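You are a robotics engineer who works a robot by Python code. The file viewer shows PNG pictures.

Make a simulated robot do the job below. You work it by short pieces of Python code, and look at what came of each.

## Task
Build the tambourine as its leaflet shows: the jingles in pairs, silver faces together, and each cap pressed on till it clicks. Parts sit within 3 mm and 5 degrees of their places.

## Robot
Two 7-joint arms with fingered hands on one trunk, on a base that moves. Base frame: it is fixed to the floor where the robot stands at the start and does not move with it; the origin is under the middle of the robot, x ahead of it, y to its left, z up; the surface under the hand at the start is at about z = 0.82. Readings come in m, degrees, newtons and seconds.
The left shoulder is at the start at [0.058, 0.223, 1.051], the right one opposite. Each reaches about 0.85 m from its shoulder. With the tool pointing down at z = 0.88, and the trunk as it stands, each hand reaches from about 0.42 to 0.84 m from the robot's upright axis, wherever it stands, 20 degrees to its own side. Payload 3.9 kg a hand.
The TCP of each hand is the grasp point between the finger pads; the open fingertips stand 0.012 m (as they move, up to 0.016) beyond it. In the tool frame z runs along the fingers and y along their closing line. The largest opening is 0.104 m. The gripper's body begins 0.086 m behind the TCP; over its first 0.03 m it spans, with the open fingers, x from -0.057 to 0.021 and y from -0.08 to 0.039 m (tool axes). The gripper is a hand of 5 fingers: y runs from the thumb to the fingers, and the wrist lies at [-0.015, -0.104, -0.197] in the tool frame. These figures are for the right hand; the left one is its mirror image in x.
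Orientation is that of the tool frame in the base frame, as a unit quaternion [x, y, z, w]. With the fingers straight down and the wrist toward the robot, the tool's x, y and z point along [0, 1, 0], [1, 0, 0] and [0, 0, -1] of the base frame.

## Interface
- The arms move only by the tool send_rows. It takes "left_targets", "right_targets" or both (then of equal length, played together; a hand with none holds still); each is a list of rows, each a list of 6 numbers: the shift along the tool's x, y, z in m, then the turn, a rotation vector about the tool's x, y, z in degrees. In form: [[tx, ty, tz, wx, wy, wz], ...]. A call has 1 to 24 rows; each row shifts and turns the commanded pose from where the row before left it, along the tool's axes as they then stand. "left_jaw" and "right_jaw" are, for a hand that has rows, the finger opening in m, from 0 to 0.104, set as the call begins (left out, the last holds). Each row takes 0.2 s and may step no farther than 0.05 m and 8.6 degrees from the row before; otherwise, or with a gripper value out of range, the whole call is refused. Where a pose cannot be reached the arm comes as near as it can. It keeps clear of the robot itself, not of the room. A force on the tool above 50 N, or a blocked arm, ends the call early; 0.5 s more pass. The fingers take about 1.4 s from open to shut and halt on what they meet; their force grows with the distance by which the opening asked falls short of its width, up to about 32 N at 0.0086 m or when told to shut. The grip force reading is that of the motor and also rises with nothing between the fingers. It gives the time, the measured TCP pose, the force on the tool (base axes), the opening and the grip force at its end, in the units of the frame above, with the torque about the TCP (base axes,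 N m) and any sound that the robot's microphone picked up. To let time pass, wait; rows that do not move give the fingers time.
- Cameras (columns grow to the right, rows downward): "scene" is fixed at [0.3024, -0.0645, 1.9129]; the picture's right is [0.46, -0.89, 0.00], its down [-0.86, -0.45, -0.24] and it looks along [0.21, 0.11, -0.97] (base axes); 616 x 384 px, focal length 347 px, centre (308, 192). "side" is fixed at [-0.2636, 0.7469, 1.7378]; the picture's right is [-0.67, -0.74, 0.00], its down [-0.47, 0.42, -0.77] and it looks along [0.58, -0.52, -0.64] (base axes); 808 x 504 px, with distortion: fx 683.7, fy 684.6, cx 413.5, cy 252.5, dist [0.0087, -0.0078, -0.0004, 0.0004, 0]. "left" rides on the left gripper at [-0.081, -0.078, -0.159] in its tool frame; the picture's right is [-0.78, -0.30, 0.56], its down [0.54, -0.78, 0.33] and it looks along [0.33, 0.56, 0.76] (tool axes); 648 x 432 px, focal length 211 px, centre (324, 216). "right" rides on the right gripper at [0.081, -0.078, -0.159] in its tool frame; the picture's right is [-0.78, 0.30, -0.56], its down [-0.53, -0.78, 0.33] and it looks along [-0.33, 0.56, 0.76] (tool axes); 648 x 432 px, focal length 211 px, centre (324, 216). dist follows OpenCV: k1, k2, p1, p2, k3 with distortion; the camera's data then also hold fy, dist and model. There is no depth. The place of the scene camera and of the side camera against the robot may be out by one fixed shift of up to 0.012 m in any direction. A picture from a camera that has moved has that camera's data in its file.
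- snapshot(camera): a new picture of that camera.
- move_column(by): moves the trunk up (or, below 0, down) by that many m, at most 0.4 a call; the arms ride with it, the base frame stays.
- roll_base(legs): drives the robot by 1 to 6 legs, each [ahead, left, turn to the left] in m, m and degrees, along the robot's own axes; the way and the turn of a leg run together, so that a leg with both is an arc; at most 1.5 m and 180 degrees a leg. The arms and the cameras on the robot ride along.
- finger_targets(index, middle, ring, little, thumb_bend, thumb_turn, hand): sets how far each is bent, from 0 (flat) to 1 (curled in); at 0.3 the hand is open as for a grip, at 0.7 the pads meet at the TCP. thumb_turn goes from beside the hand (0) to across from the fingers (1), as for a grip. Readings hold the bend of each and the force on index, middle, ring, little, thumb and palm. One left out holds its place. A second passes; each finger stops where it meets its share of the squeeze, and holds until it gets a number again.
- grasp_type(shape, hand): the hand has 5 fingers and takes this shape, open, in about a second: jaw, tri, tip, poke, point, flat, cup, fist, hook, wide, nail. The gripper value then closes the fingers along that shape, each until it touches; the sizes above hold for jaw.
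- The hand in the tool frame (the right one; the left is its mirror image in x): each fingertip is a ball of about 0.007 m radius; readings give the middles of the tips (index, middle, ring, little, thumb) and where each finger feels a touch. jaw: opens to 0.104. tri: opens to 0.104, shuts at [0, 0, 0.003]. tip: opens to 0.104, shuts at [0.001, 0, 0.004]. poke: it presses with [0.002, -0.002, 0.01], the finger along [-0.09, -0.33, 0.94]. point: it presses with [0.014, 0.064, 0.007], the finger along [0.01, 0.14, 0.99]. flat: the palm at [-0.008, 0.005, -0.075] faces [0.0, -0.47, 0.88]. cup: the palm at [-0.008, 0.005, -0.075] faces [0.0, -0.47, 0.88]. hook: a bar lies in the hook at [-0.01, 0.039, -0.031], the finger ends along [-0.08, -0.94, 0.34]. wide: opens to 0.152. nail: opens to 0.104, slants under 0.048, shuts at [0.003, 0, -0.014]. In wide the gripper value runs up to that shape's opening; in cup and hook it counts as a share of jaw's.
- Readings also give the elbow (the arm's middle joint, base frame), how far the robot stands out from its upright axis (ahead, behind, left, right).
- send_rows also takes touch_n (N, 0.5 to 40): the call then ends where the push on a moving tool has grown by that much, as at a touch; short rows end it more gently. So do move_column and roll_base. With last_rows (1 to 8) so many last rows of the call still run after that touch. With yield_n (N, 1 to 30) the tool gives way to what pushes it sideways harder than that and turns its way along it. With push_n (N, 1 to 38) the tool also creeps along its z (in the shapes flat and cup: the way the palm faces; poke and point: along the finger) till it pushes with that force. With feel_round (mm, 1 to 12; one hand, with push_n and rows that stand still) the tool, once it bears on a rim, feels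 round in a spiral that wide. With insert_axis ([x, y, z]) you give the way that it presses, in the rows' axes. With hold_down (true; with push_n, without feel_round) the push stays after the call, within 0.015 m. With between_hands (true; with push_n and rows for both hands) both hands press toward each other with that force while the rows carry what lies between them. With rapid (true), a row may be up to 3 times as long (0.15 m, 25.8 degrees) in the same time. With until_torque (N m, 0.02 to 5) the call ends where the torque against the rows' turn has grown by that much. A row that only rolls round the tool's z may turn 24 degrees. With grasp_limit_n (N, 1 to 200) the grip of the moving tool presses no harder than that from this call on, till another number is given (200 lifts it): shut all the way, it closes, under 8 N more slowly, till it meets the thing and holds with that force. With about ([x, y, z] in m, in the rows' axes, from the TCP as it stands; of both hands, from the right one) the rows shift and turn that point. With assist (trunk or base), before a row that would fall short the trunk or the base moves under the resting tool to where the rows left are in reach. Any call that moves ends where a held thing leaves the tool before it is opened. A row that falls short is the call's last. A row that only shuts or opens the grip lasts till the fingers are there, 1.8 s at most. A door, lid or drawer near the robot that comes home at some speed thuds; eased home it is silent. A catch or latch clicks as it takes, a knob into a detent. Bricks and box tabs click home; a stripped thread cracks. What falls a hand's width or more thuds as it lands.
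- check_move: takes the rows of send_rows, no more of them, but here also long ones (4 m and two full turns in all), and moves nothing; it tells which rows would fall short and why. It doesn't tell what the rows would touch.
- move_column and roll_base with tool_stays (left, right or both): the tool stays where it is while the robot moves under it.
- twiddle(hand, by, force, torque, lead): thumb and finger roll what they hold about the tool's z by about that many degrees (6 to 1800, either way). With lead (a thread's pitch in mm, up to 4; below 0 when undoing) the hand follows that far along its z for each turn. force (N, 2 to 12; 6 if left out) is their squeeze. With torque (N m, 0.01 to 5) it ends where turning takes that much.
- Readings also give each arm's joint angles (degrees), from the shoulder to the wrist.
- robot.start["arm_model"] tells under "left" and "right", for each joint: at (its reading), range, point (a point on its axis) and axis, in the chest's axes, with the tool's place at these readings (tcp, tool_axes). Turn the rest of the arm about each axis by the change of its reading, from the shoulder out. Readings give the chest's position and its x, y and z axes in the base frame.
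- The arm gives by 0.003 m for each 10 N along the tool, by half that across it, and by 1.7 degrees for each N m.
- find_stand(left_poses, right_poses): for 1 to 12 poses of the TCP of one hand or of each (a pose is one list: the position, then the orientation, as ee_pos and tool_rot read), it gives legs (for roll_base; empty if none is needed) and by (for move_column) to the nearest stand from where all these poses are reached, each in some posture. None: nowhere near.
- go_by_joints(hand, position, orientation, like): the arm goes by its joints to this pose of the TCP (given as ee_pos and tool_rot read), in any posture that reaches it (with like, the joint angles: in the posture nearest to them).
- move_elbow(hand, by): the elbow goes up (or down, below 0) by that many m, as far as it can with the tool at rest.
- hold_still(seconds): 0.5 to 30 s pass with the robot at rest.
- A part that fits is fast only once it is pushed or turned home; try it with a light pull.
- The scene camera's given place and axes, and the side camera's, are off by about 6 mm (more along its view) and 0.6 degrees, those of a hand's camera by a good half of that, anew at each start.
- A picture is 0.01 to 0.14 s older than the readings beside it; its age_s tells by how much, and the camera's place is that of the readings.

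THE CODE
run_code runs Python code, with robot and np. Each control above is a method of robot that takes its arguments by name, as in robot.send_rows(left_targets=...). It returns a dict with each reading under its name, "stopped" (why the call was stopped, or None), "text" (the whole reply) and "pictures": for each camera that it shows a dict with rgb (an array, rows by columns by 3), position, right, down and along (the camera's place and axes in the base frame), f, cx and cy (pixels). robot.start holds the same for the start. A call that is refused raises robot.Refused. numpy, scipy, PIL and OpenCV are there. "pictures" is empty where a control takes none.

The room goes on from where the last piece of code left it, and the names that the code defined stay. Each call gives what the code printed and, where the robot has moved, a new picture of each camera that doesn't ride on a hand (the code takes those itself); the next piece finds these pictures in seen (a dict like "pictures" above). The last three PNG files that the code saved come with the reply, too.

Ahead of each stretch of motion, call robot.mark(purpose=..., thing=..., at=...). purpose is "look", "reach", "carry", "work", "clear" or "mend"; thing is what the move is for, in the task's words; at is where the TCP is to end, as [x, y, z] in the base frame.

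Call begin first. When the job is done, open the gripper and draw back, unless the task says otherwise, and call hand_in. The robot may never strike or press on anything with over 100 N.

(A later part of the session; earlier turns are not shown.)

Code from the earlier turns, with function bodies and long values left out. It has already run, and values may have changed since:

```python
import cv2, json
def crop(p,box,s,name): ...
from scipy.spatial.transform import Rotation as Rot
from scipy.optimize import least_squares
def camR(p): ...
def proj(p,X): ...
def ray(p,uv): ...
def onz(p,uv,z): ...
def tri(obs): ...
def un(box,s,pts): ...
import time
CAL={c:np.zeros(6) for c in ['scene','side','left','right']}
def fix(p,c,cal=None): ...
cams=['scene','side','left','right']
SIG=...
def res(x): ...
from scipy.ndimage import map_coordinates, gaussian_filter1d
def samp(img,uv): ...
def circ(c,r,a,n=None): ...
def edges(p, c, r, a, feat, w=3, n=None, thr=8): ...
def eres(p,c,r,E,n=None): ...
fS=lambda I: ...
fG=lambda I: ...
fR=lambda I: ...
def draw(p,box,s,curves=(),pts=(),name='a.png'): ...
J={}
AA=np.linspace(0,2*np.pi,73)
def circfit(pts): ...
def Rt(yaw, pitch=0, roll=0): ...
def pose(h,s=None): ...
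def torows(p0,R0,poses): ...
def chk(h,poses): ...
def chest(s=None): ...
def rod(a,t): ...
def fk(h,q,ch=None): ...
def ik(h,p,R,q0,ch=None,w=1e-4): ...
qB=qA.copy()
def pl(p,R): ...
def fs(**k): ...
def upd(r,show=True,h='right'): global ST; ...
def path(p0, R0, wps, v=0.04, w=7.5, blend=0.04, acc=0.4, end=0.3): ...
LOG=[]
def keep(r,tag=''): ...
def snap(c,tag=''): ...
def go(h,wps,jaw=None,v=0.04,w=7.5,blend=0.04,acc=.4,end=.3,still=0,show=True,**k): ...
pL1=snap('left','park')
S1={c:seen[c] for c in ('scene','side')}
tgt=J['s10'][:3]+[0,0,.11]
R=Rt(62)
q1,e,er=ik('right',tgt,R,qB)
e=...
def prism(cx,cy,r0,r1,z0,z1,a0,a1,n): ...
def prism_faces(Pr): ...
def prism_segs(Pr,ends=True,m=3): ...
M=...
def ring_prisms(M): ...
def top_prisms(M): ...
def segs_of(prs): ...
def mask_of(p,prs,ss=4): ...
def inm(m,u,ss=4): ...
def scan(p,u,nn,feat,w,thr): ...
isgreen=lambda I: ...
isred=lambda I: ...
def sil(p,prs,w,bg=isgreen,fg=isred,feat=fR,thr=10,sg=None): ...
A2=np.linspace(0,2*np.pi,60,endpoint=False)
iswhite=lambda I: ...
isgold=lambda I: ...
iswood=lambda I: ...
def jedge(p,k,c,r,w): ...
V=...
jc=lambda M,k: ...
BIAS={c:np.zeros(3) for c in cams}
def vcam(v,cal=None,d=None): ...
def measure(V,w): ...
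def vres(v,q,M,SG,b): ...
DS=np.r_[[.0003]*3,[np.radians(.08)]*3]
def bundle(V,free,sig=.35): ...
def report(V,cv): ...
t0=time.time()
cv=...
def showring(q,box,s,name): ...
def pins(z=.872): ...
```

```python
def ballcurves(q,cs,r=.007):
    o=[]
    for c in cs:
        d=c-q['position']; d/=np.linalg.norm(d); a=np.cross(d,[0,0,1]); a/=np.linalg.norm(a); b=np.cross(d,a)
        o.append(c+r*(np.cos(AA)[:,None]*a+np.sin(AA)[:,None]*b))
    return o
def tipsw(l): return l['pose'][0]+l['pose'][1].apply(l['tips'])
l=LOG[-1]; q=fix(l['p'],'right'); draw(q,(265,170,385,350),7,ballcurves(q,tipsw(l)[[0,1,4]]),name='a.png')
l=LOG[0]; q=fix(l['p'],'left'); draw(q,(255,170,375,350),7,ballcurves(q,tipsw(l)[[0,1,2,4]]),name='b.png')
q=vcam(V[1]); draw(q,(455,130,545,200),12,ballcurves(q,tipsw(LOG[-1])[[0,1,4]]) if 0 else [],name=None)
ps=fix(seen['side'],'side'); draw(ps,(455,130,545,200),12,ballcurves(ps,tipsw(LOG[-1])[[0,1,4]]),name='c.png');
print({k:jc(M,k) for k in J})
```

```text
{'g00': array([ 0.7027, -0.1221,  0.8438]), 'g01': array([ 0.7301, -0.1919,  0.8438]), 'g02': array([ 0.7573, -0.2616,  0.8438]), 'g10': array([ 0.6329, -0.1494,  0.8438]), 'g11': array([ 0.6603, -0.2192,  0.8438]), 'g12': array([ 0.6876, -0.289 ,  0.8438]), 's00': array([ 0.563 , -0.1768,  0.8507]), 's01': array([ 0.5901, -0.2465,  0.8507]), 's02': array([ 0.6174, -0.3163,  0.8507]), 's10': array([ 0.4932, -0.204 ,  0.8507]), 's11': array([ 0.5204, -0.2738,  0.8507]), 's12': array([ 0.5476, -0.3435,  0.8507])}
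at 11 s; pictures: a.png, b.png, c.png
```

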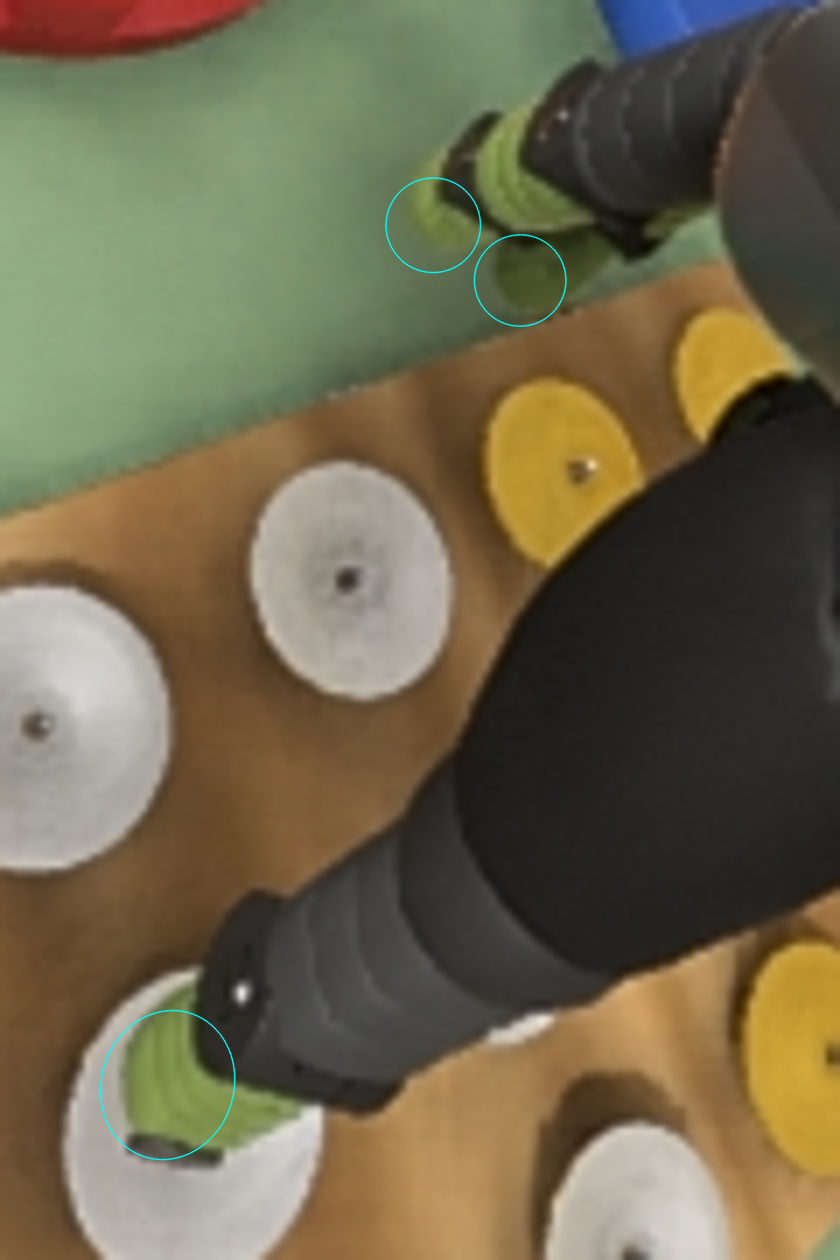

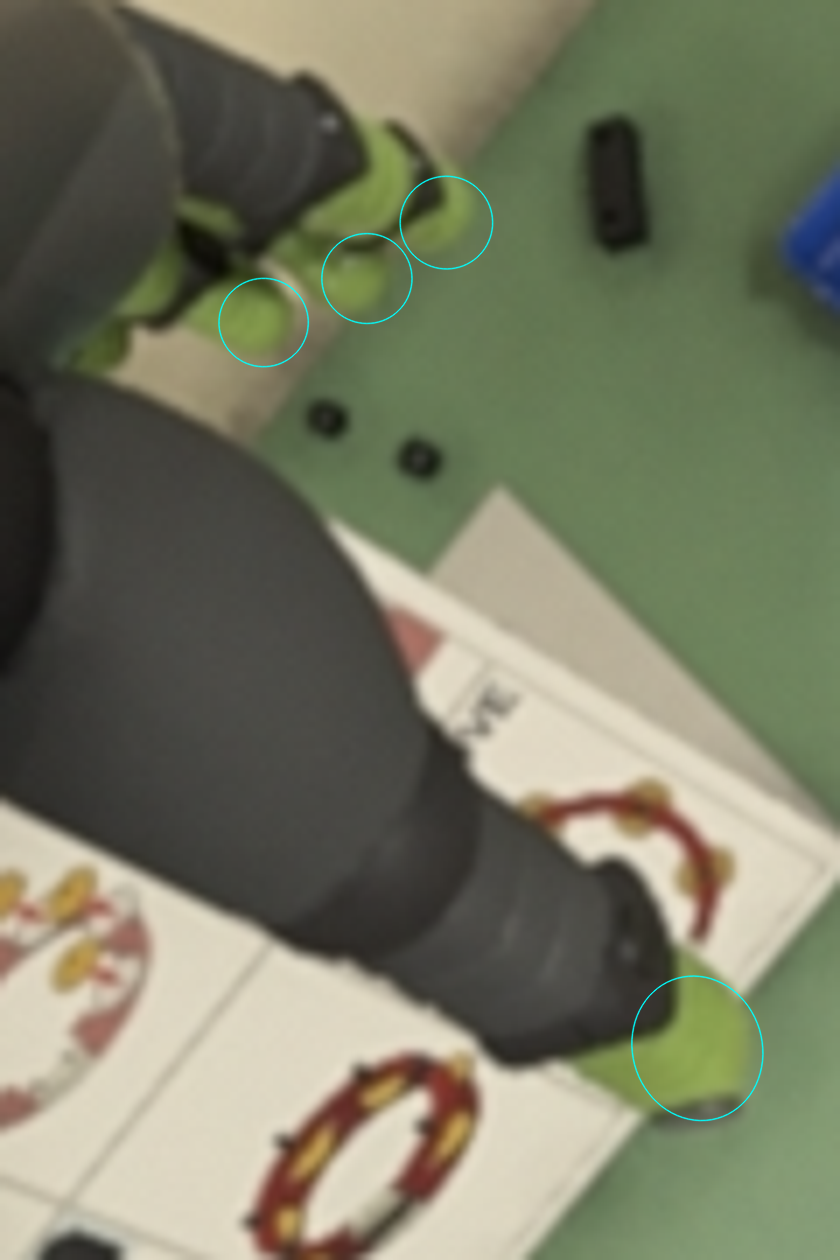

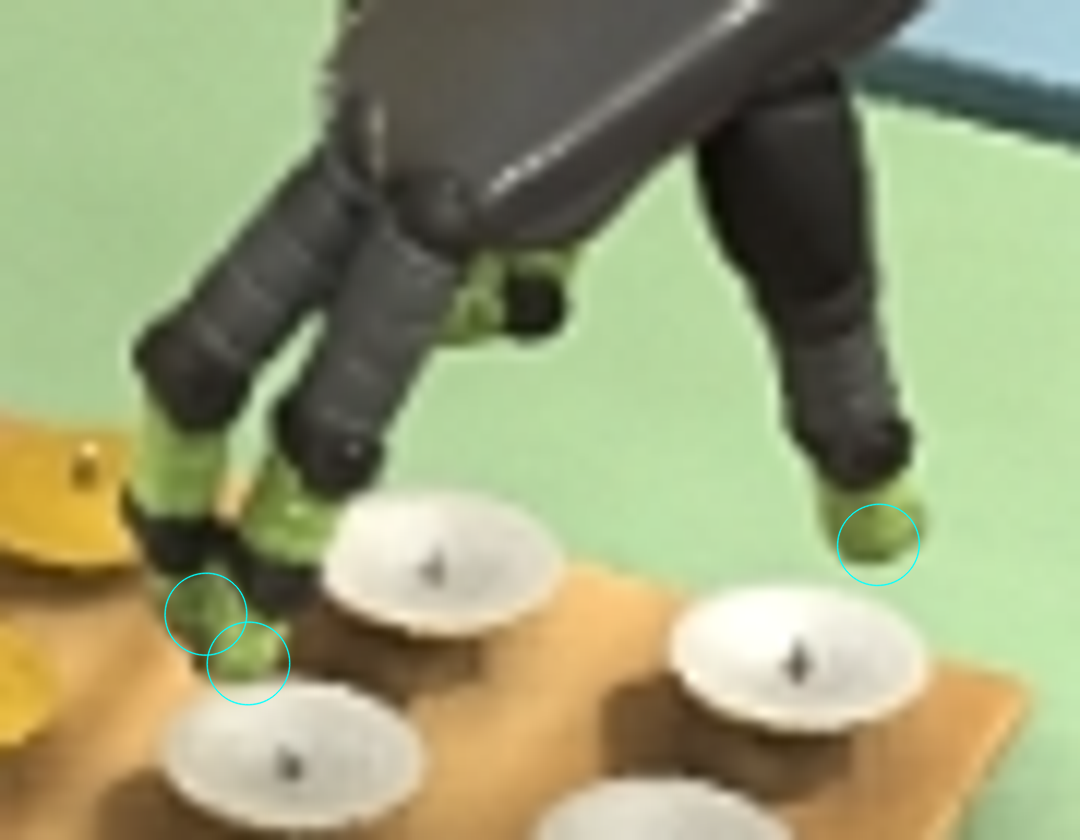

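```python
r=go('right',[(np.r_[jc(M,'s10')[:2],0.885],Rt(62))],jaw=0.064,v=0.025)
print(r['right_fingertips'])
p=snap('right','pre s10'); l=LOG[-1]; q=fix(p,'right')
draw(q,(230,150,390,330),7,ballcurves(q,tipsw(l)[[0,1,4]])+[circ(jc(M,'s10'),.025,AA)],name='a.png')
pl_=snap('left','park2'); q=fix(pl_,'left'); draw(q,(290,0,420,100),9,ballcurves(q,tipsw(l)[[0,1,4]])+[circ(jc(M,'s10'),.025,AA)],name='b.png');
```

```text
t 12.1 stop None pos [ 0.4923 -0.2033  0.885 ] F [0.0, 0.0, 0.3] w 0.0632 g 0.1 ff [0.0, 0.0, 0.0, 0.0, 0.1, 0.0] q [68.4, 53.2, -42.0, 106.7, 89.2, -80.3, -17.6]
   rows 5 off mm [-0.9  0.7  0. ] deg [0.   0.   0.34]
[[0.0097, 0.0388, 0.0044], [-0.01, 0.0385, 0.004], [-0.0254, -0.0072, -0.0559], [-0.0363, -0.0084, -0.0619], [-0.0001, -0.0387, 0.0026]]
at 12 s; pictures: scene, side, a.png, b.png
```

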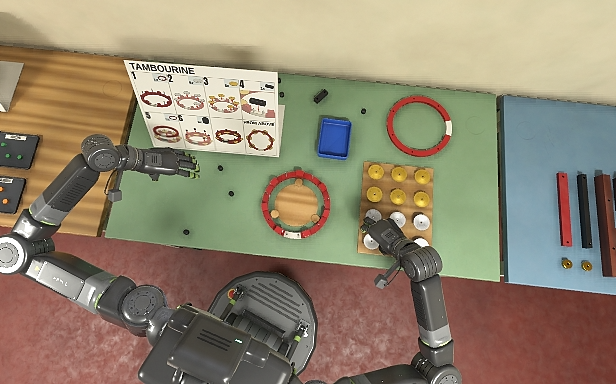

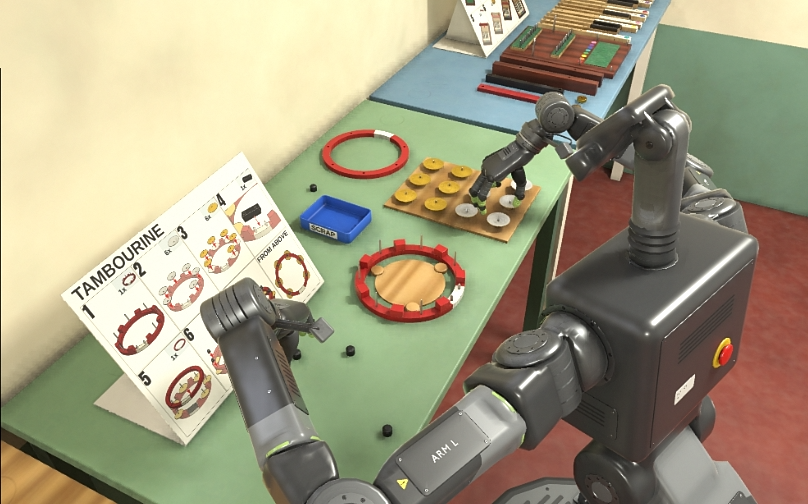

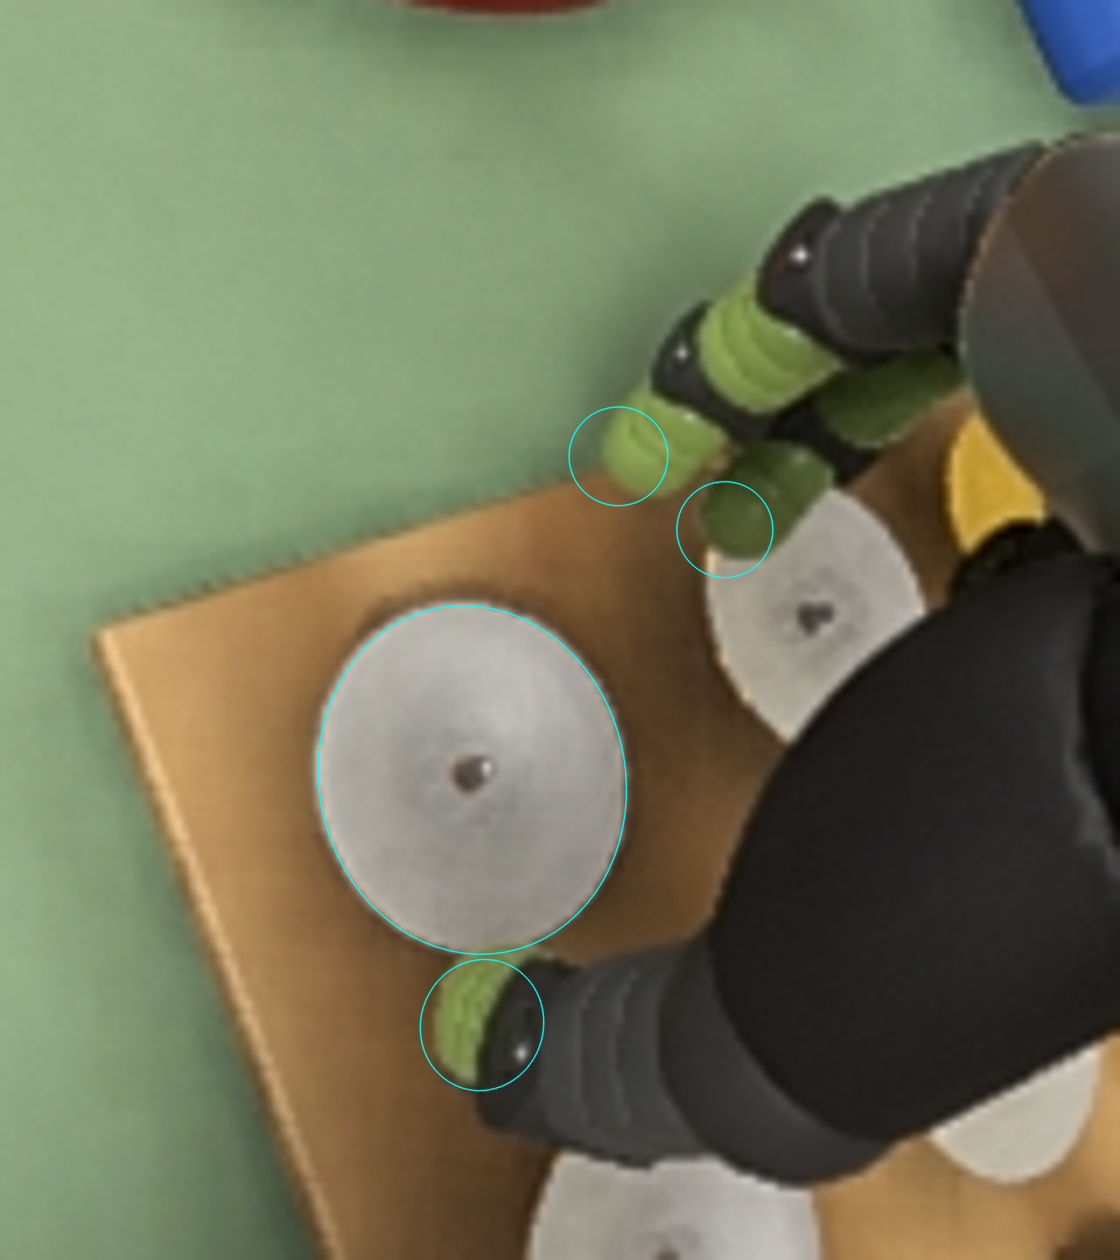

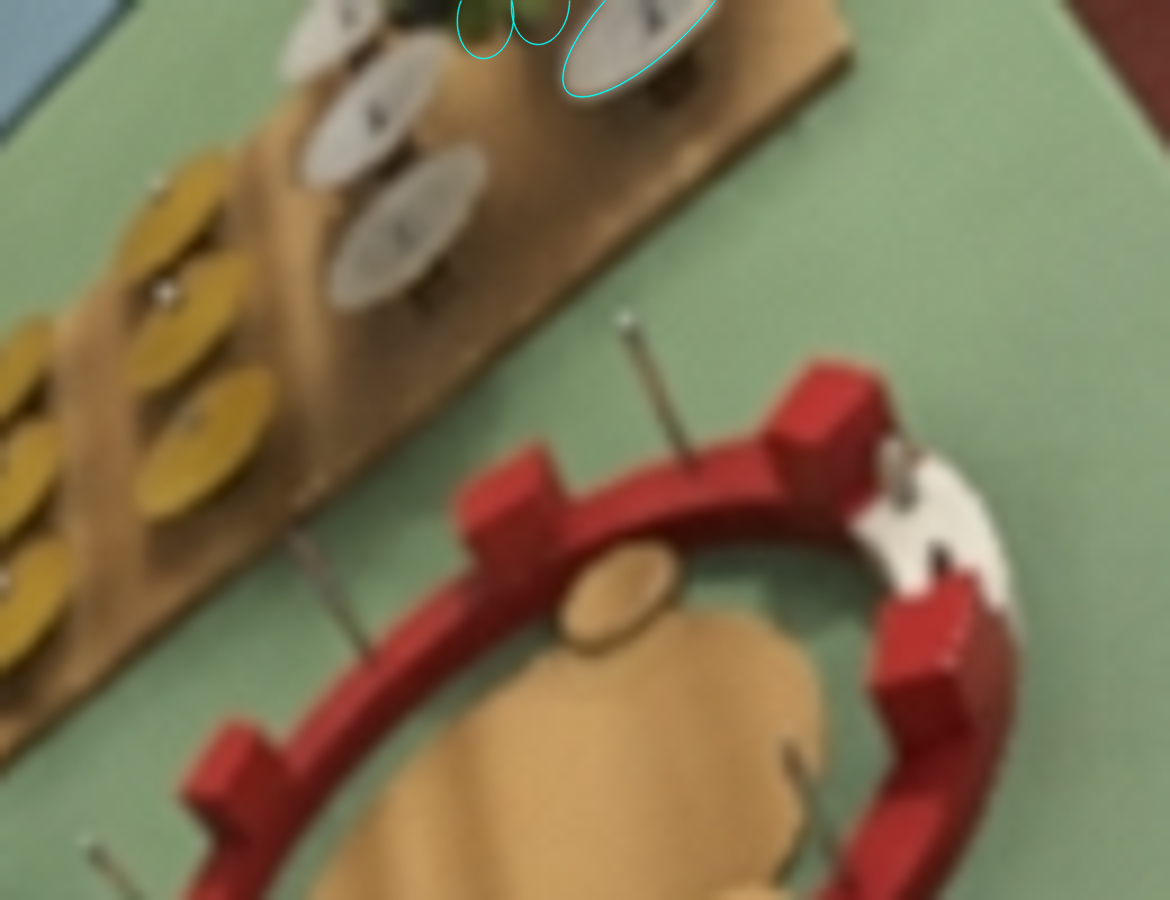

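```python
def grip(h,jaw,lim=None,n=1,**k):
    a={h+'_targets':[[0.]*6]*n,h+'_jaw':jaw}
    if lim: a['grasp_limit_n']=lim
    return upd(robot.send_rows(**a,**k),True,h)
R=Rt(62); g=np.r_[jc(M,'s10')[:2],0.849]-R.apply([0,.0008,0])
r=go('right',[(g,R)],v=0.015)
p=snap('right','at s10')
r=grip('right',0.0,6); print(r['text'][r['text'].find('right_ee'):])
p2=snap('right','grip s10'); l=LOG[-1]; q=fix(p2,'right')
draw(fix(p,'right'),(260,170,390,310),8,[circ(jc(M,'s10'),.025,AA)],name='a.png')
draw(q,(260,170,390,310),8,ballcurves(q,tipsw(l)[[0,1,4]])+[circ(jc(M,'s10'),.025,AA)],name='b.png');
```

```text
t 13.5 stop None pos [ 0.4929 -0.2076  0.8485] F [0.3, 0.5, 0.1] w 0.0638 g 0.1 ff [0.1, 0.1, 0.0, 0.0, 0.0, 0.0] q [63.6, 54.1, -42.8, 107.1, 86.8, -76.2, -19.4]
   rows 5 off mm [ 0.  -2.9 -0.5] deg [-0.11  0.03 -0.13]
t 14.9 stop None pos [ 0.4926 -0.2074  0.8486] F [-0.5, 0.5, 0.1] w 0.041 g 0.0 ff [0.1, 0.0, 0.1, 0.0, 0.0, 0.1] q [63.6, 54.1, -42.7, 107.2, 86.8, -76.2, -19.3]
right_ee_pos: [0.4926, -0.2074, 0.8486]
right_tool_rot: [0.243, 0.97, -0.001, 0.0]
right_ft_force: [-0.5, 0.5, 0.1]
right_mean force: [0.19, 0.11, -0.09]
right_ft_torque: [0.06, 0.02, 0.0]
right_gripper_width: 0.041
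right_grasp_force: 0.0
right_shape: tri
right_bend: [0.59, 0.53, 0.95, 0.96, 0.51, 1.0]
right_finger forces: [0.1, 0.0, 0.1, 0.0, 0.0, 0.1]
right_fingertips: [[0.0098, 0.0215, 0.0041], [-0.0086, 0.0293, 0.0048], [-0.0254, -0.0072, -0.0559], [-0.0363, -0.0084, -0.0619], [-0.0003, -0.0318, 0.003]]
right_joint angles: [63.6, 54.1, -42.7, 107.2, 86.8, -76.2, -19.3]
right_elbow: [0.2304, -0.4769, 0.9438]
right joints allow a turn about the tool's z of: [170.0, -160.0]
trunk travel left (down, up): [-0.175, 0.216]
robot x, y, heading: [-0.0033, -0.0019, 0.0]
stands out: [0.559, 0.424, 0.613, 0.56]
chest position: [0.0192, 0.0003, 1.0559]
chest axes: [[0.9858, -0.0001, -0.1678], [0.0, 1.0, -0.0007], [0.1678, 0.0007, 0.9858]]
at 15 s; pictures: scene, side, a.png, b.png
```

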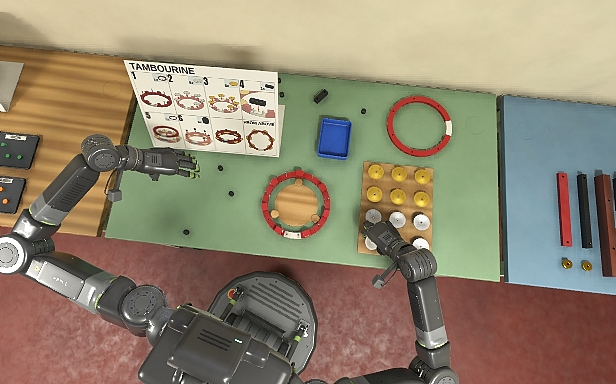

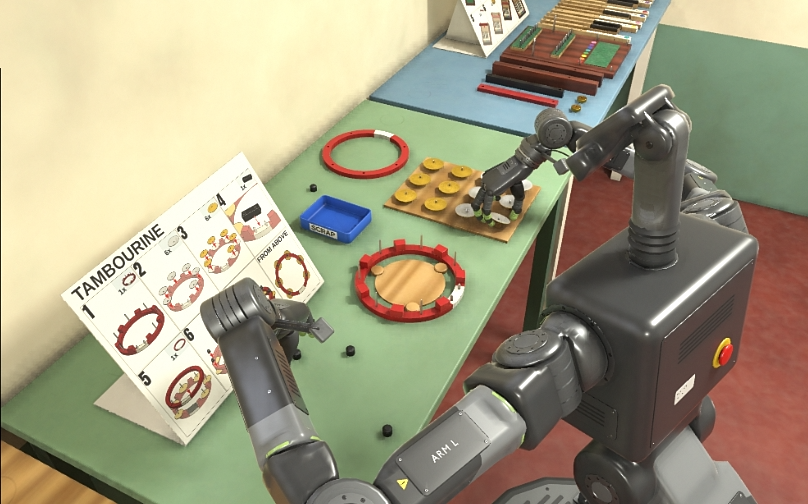

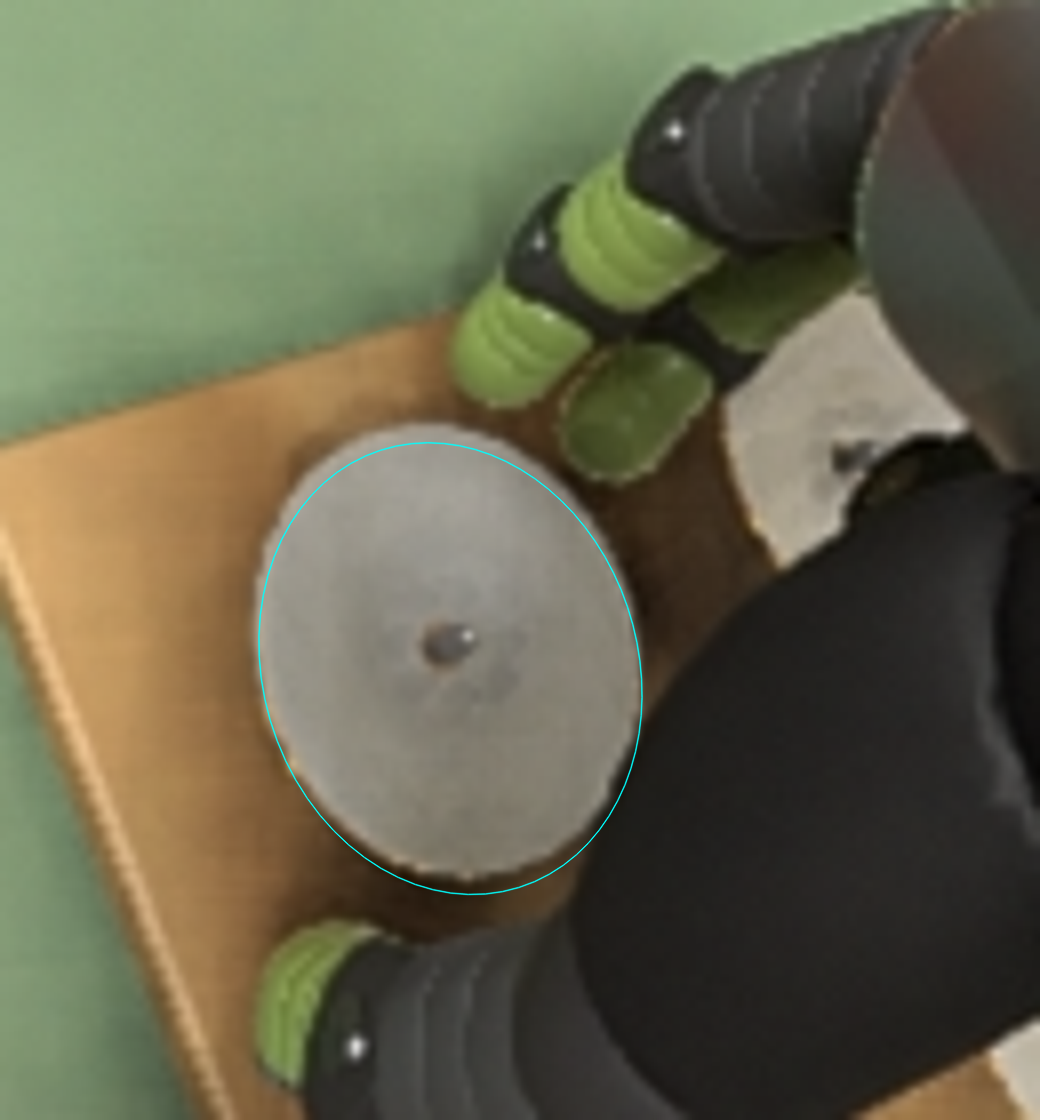

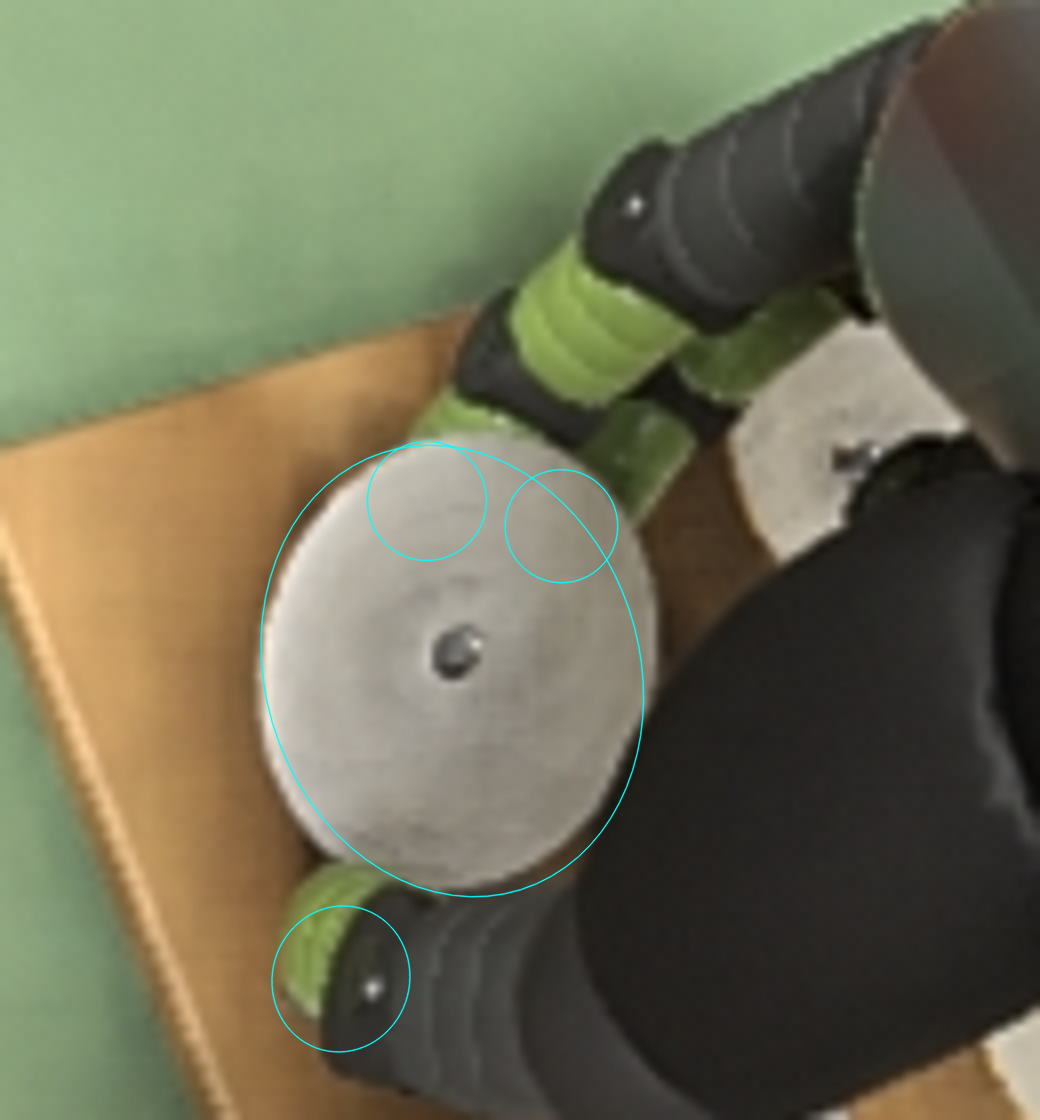

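```python
r=robot.snapshot(camera='right'); print(r.keys()); print(r['text'][:600])
p3=r['pictures']['right']
crop(p3,(260,170,390,310),8,'a.png')
def locate(p,c,js=(),ring=True,top=False,ws=(4,2,1.5),prior=None,show=True):
    # refine one picture's camera place on the known scene
    v=dict(c=c,p=p,js=list(js),ring=ring,top=top,d=np.zeros(6)); SG=dict(ring=segs_of(ring_prisms(M)).mean(1),top=segs_of(top_prisms(M)).mean(1))
    pr=np.r_[[.002]*3,[np.radians(.3)]*3] if prior is None else prior
    for w in ws:
        measure([v],w)
        def f(d):
            e=vres(v,vcam(v,None,d),M,SG,BIAS[c])/.35
            return np.r_[np.sign(e)*np.sqrt(2*(np.sqrt(1+e*e)-1))*.6,d/pr]
        s=least_squares(f,v['d'],x_scale=.001); v['d']=s.x
    q=vcam(v); q0=fix(p,c); e=vres(v,q,M,SG,BIAS[c])
    dR=Rot.from_matrix(camR(q).T@camR(q0)); v['move']=lambda X:q['position']+dR.apply(X-q0['position']); v['dR']=dR
    if show: print('locate n',len(e),'rms',np.round(np.std(e),2),{k:len(E[0]) for k,E in v['E'].items()},'cam shift',np.round((q['position']-q0['position'])*1000,1),'turn',np.round(dR.as_rotvec(degrees=True),2))
    return q,v
for l in LOG:
    if l['c']=='right':
        q,v=locate(l['p'],'right',[k for k in J if not(k=='s10' and l['tag'].startswith('grip'))],top=True); print(l['tag'],'tcp true-read',np.round((v['move'](l['pose'][0])-l['pose'][0])*1000,1))
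crop(p,(0,0,648,432),2,'b.png')
```

```text
dict_keys(['stopped', 'text', 'taken', 'pictures'])
taken
locate n 973 rms 0.18 {'ring': 100, 'top': 193, 'g00': 52, 'g01': 50, 'g02': 50, 'g10': 60, 'g11': 60, 'g12': 60, 's00': 60, 's01': 60, 's02': 54, 's10': 60, 's11': 60, 's12': 54} cam shift [-0.  -0.1 -0. ] turn [-0.03 -0.03  0.02]
start tcp true-read [ 0.1 -0.1  0. ]
locate n 632 rms 0.22 {'ring': 213, 'g00': 25, 'g02': 27, 'g10': 44, 'g12': 58, 's00': 60, 's02': 50, 's10': 60, 's11': 45, 's12': 50} cam shift [0.1 0.1 0.1] turn [-0.04  0.05 -0.02]
hover s10 tcp true-read [-0.1 -0.   0. ]
locate n 456 rms 0.23 {'ring': 207, 'g10': 15, 'g12': 14, 's00': 22, 's01': 21, 's02': 45, 's10': 54, 's11': 41, 's12': 37} cam shift [ 0.8 -0.2 -0.9] turn [-0.02  0.03 -0.01]
pre s10 tcp true-read [ 0.8 -0.3 -0.9]
locate n 338 rms 0.22 {'ring': 166, 'top': 21, 's01': 16, 's02': 23, 's10': 42, 's11': 41, 's12': 29} cam shift [ 0.9 -1.6 -0.3] turn [-0.06  0.1  -0.04]
at s10 tcp true-read [ 0.7 -1.8 -0.5]
locate n 300 rms 0.24 {'ring': 169, 'top': 19, 's01': 17, 's02': 20, 's11': 45, 's12': 30} cam shift [ 1.  -1.5 -0.2] turn [-0.06  0.12 -0.03]
grip s10 tcp true-read [ 0.7 -1.7 -0.5]
at 16 s; pictures: a.png, b.png
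```

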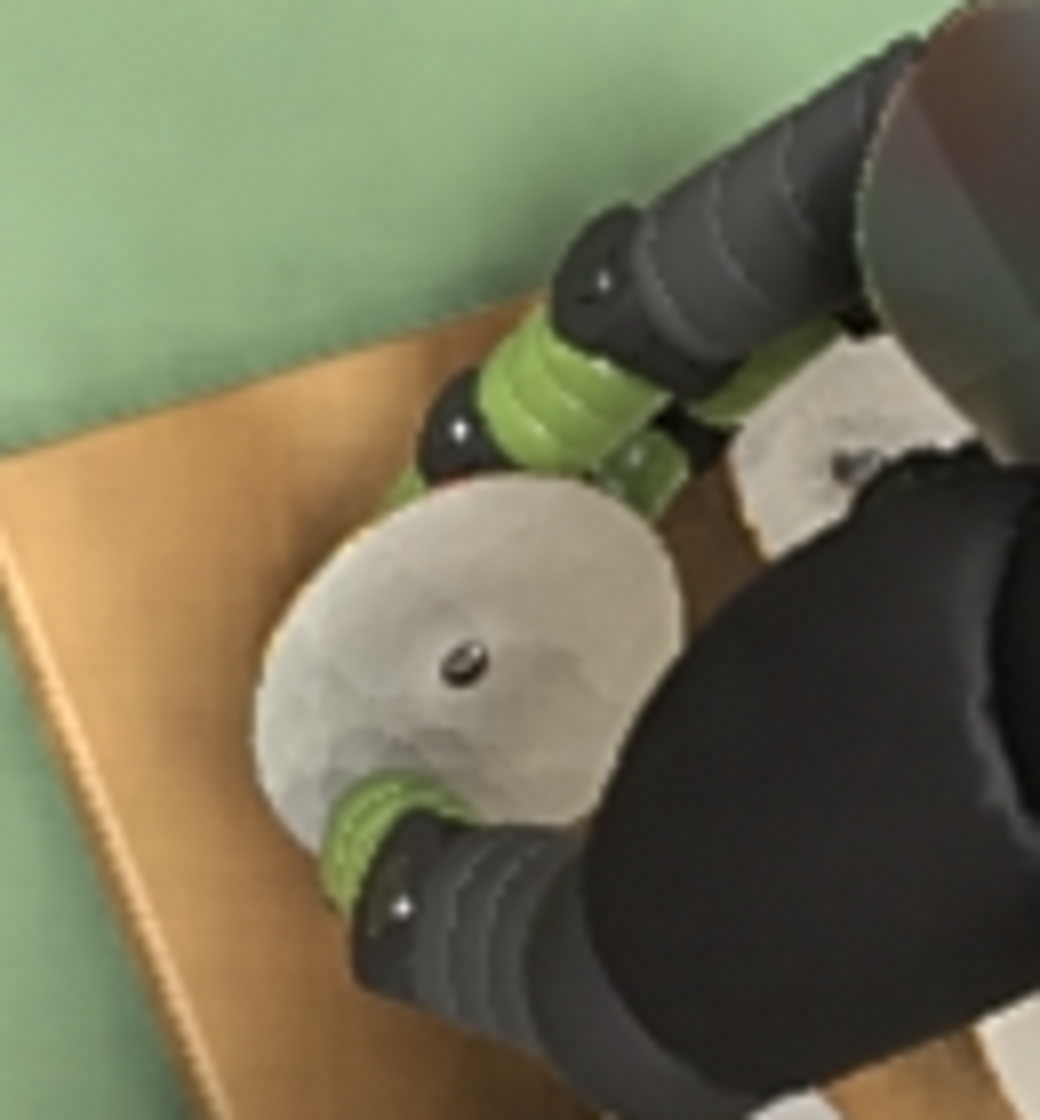

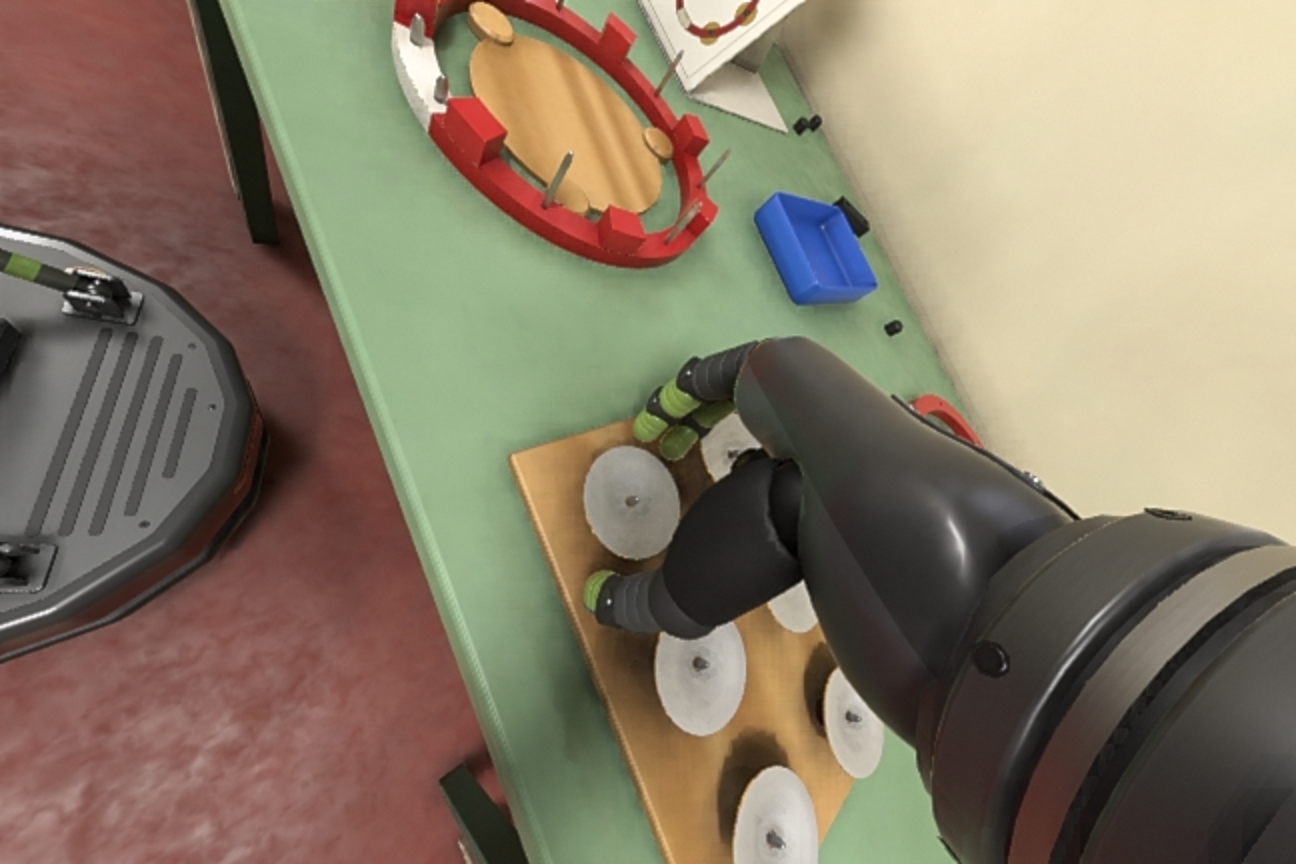

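```python
robot.mark(purpose='mend',thing='silver-up jingle tipped on its peg',at=[float(v) for v in g])
r=grip('right',0.062,n=3); print(r['right_fingertips'])
p=snap('right','reopen s10'); q,v=locate(p,'right',[k for k in J if k!='s10'],top=True)
tp=v['move'](pose('right')[0]); print('true tcp',tp,'jingle in tool',(v['dR']*pose('right')[1]).inv().apply(jc(M,'s10')-tp)*1000)
draw(q,(260,170,390,310),8,[circ(jc(M,k),.025,AA) for k in ['s10','s00','s11']],name='a.png');
```

```text
t 17.6 stop None pos [ 0.4927 -0.2074  0.8486] F [0.5, -0.2, 0.4] w 0.0639 g 0.0 ff [0.0, 0.0, 0.0, 0.1, 0.0, 0.1] q [63.6, 54.1, -42.7, 107.2, 86.8, -76.2, -19.3]
[[0.0091, 0.0377, 0.0046], [-0.0096, 0.0376, 0.0037], [-0.0254, -0.0072, -0.0559], [-0.0365, -0.0081, -0.0624], [-0.0004, -0.0395, 0.0033]]
locate n 300 rms 0.23 {'ring': 170, 'top': 19, 's01': 18, 's02': 20, 's11': 43, 's12': 30} cam shift [ 0.6 -1.3 -0.2] turn [-0.04  0.04 -0.05]
true tcp [ 0.4932 -0.2089  0.8483] jingle in tool [ 2.2719  4.275  -2.4078]
at 18 s; pictures: scene, side, a.png
```

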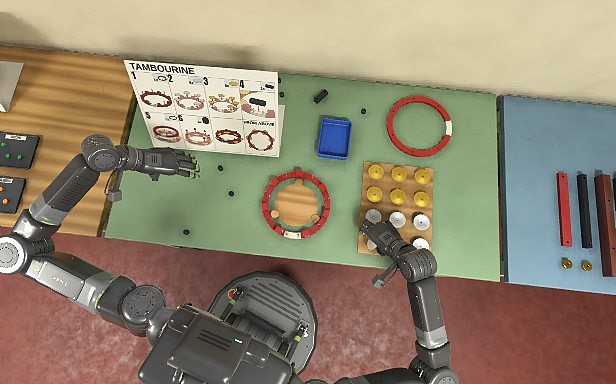

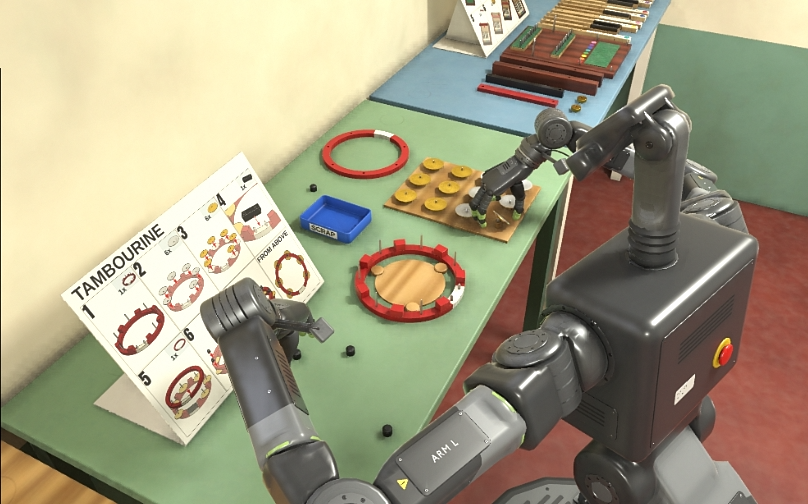

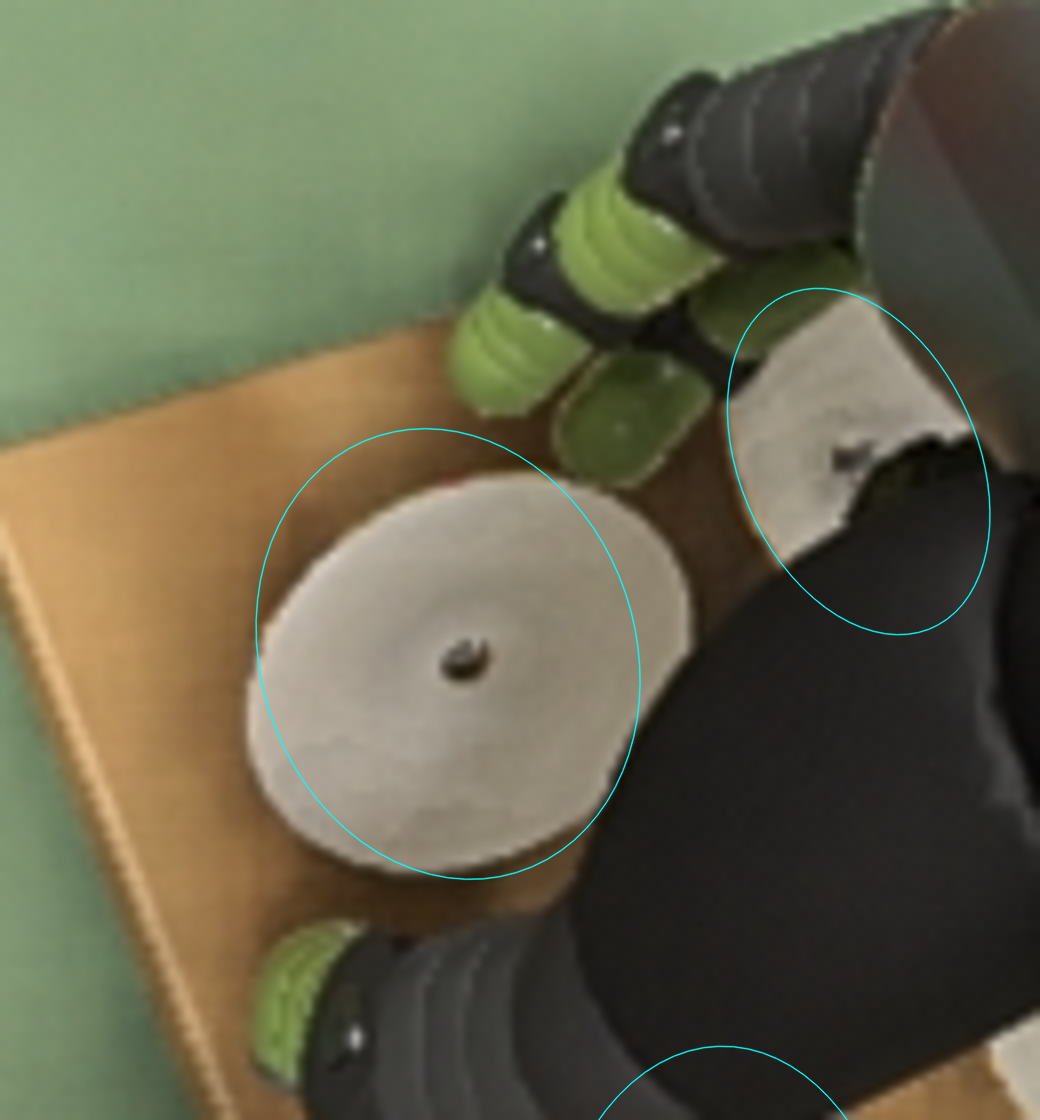

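```python
p=snap('right','reopen2'); q,v=locate(p,'right',[k for k in J if k!='s10'],top=True)
pts=np.array([(247,705),(262,632),(320,548),(400,495),(500,472),(600,490),(670,545),(693,620),(290,830),(400,873),(500,862),(560,835)])/8+[260,170]
def fitdisc(q,pts,x0,r=.025):
    def f(x):
        cu=proj(q,circ(x[:3],r,np.linspace(0,2*np.pi,720),x[3:])); return np.linalg.norm(pts[:,None]-cu[None],axis=2).min(1)
    return least_squares(f,x0,x_scale=[.001]*3+[.05]*2)
Rh=pose('right')[1]; ax=Rh.apply([1,0,0])
for a in (-.7,.7):
    s=fitdisc(q,pts,np.r_[jc(M,'s10'),a*ax[:2]]); print(s.x,np.degrees(np.linalg.norm(s.x[3:])),s.fun.std(),'normal',Rot.from_rotvec([*s.x[3:],0]).apply([0,0,1]))
    if a<0: xa=s.x
    else: xb=s.x
draw(q,(260,170,390,310),8,[circ(x[:3],.025,AA,x[3:]) for x in (xa,xb)],name='a.png')
ps=fix(robot.snapshot(camera='side')['pictures']['side'],'side')
draw(ps,(460,185,540,245),14,[circ(xa[:3],.025,AA,xa[3:])],name='b.png')
pl_=snap('left','park3'); draw(fix(pl_,'left'),(330,0,400,40),14,[circ(xa[:3],.025,AA,xa[3:])],name='c.png');
```

```text
locate n 298 rms 0.23 {'ring': 169, 'top': 18, 's01': 18, 's02': 19, 's11': 43, 's12': 31} cam shift [ 0.6 -1.3 -0.2] turn [-0.05  0.04 -0.06]
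[ 0.491  -0.2093  0.8566  0.7517 -0.197 ] 44.52365179921697 0.11211710277975027 normal [-0.1778 -0.6783  0.713 ]
[ 0.4896 -0.2063  0.8563 -0.4998 -0.7979] 53.94330735167312 0.1241940085932164 normal [-0.6851  0.4292  0.5886]
at 18 s; pictures: a.png, b.png, c.png
```

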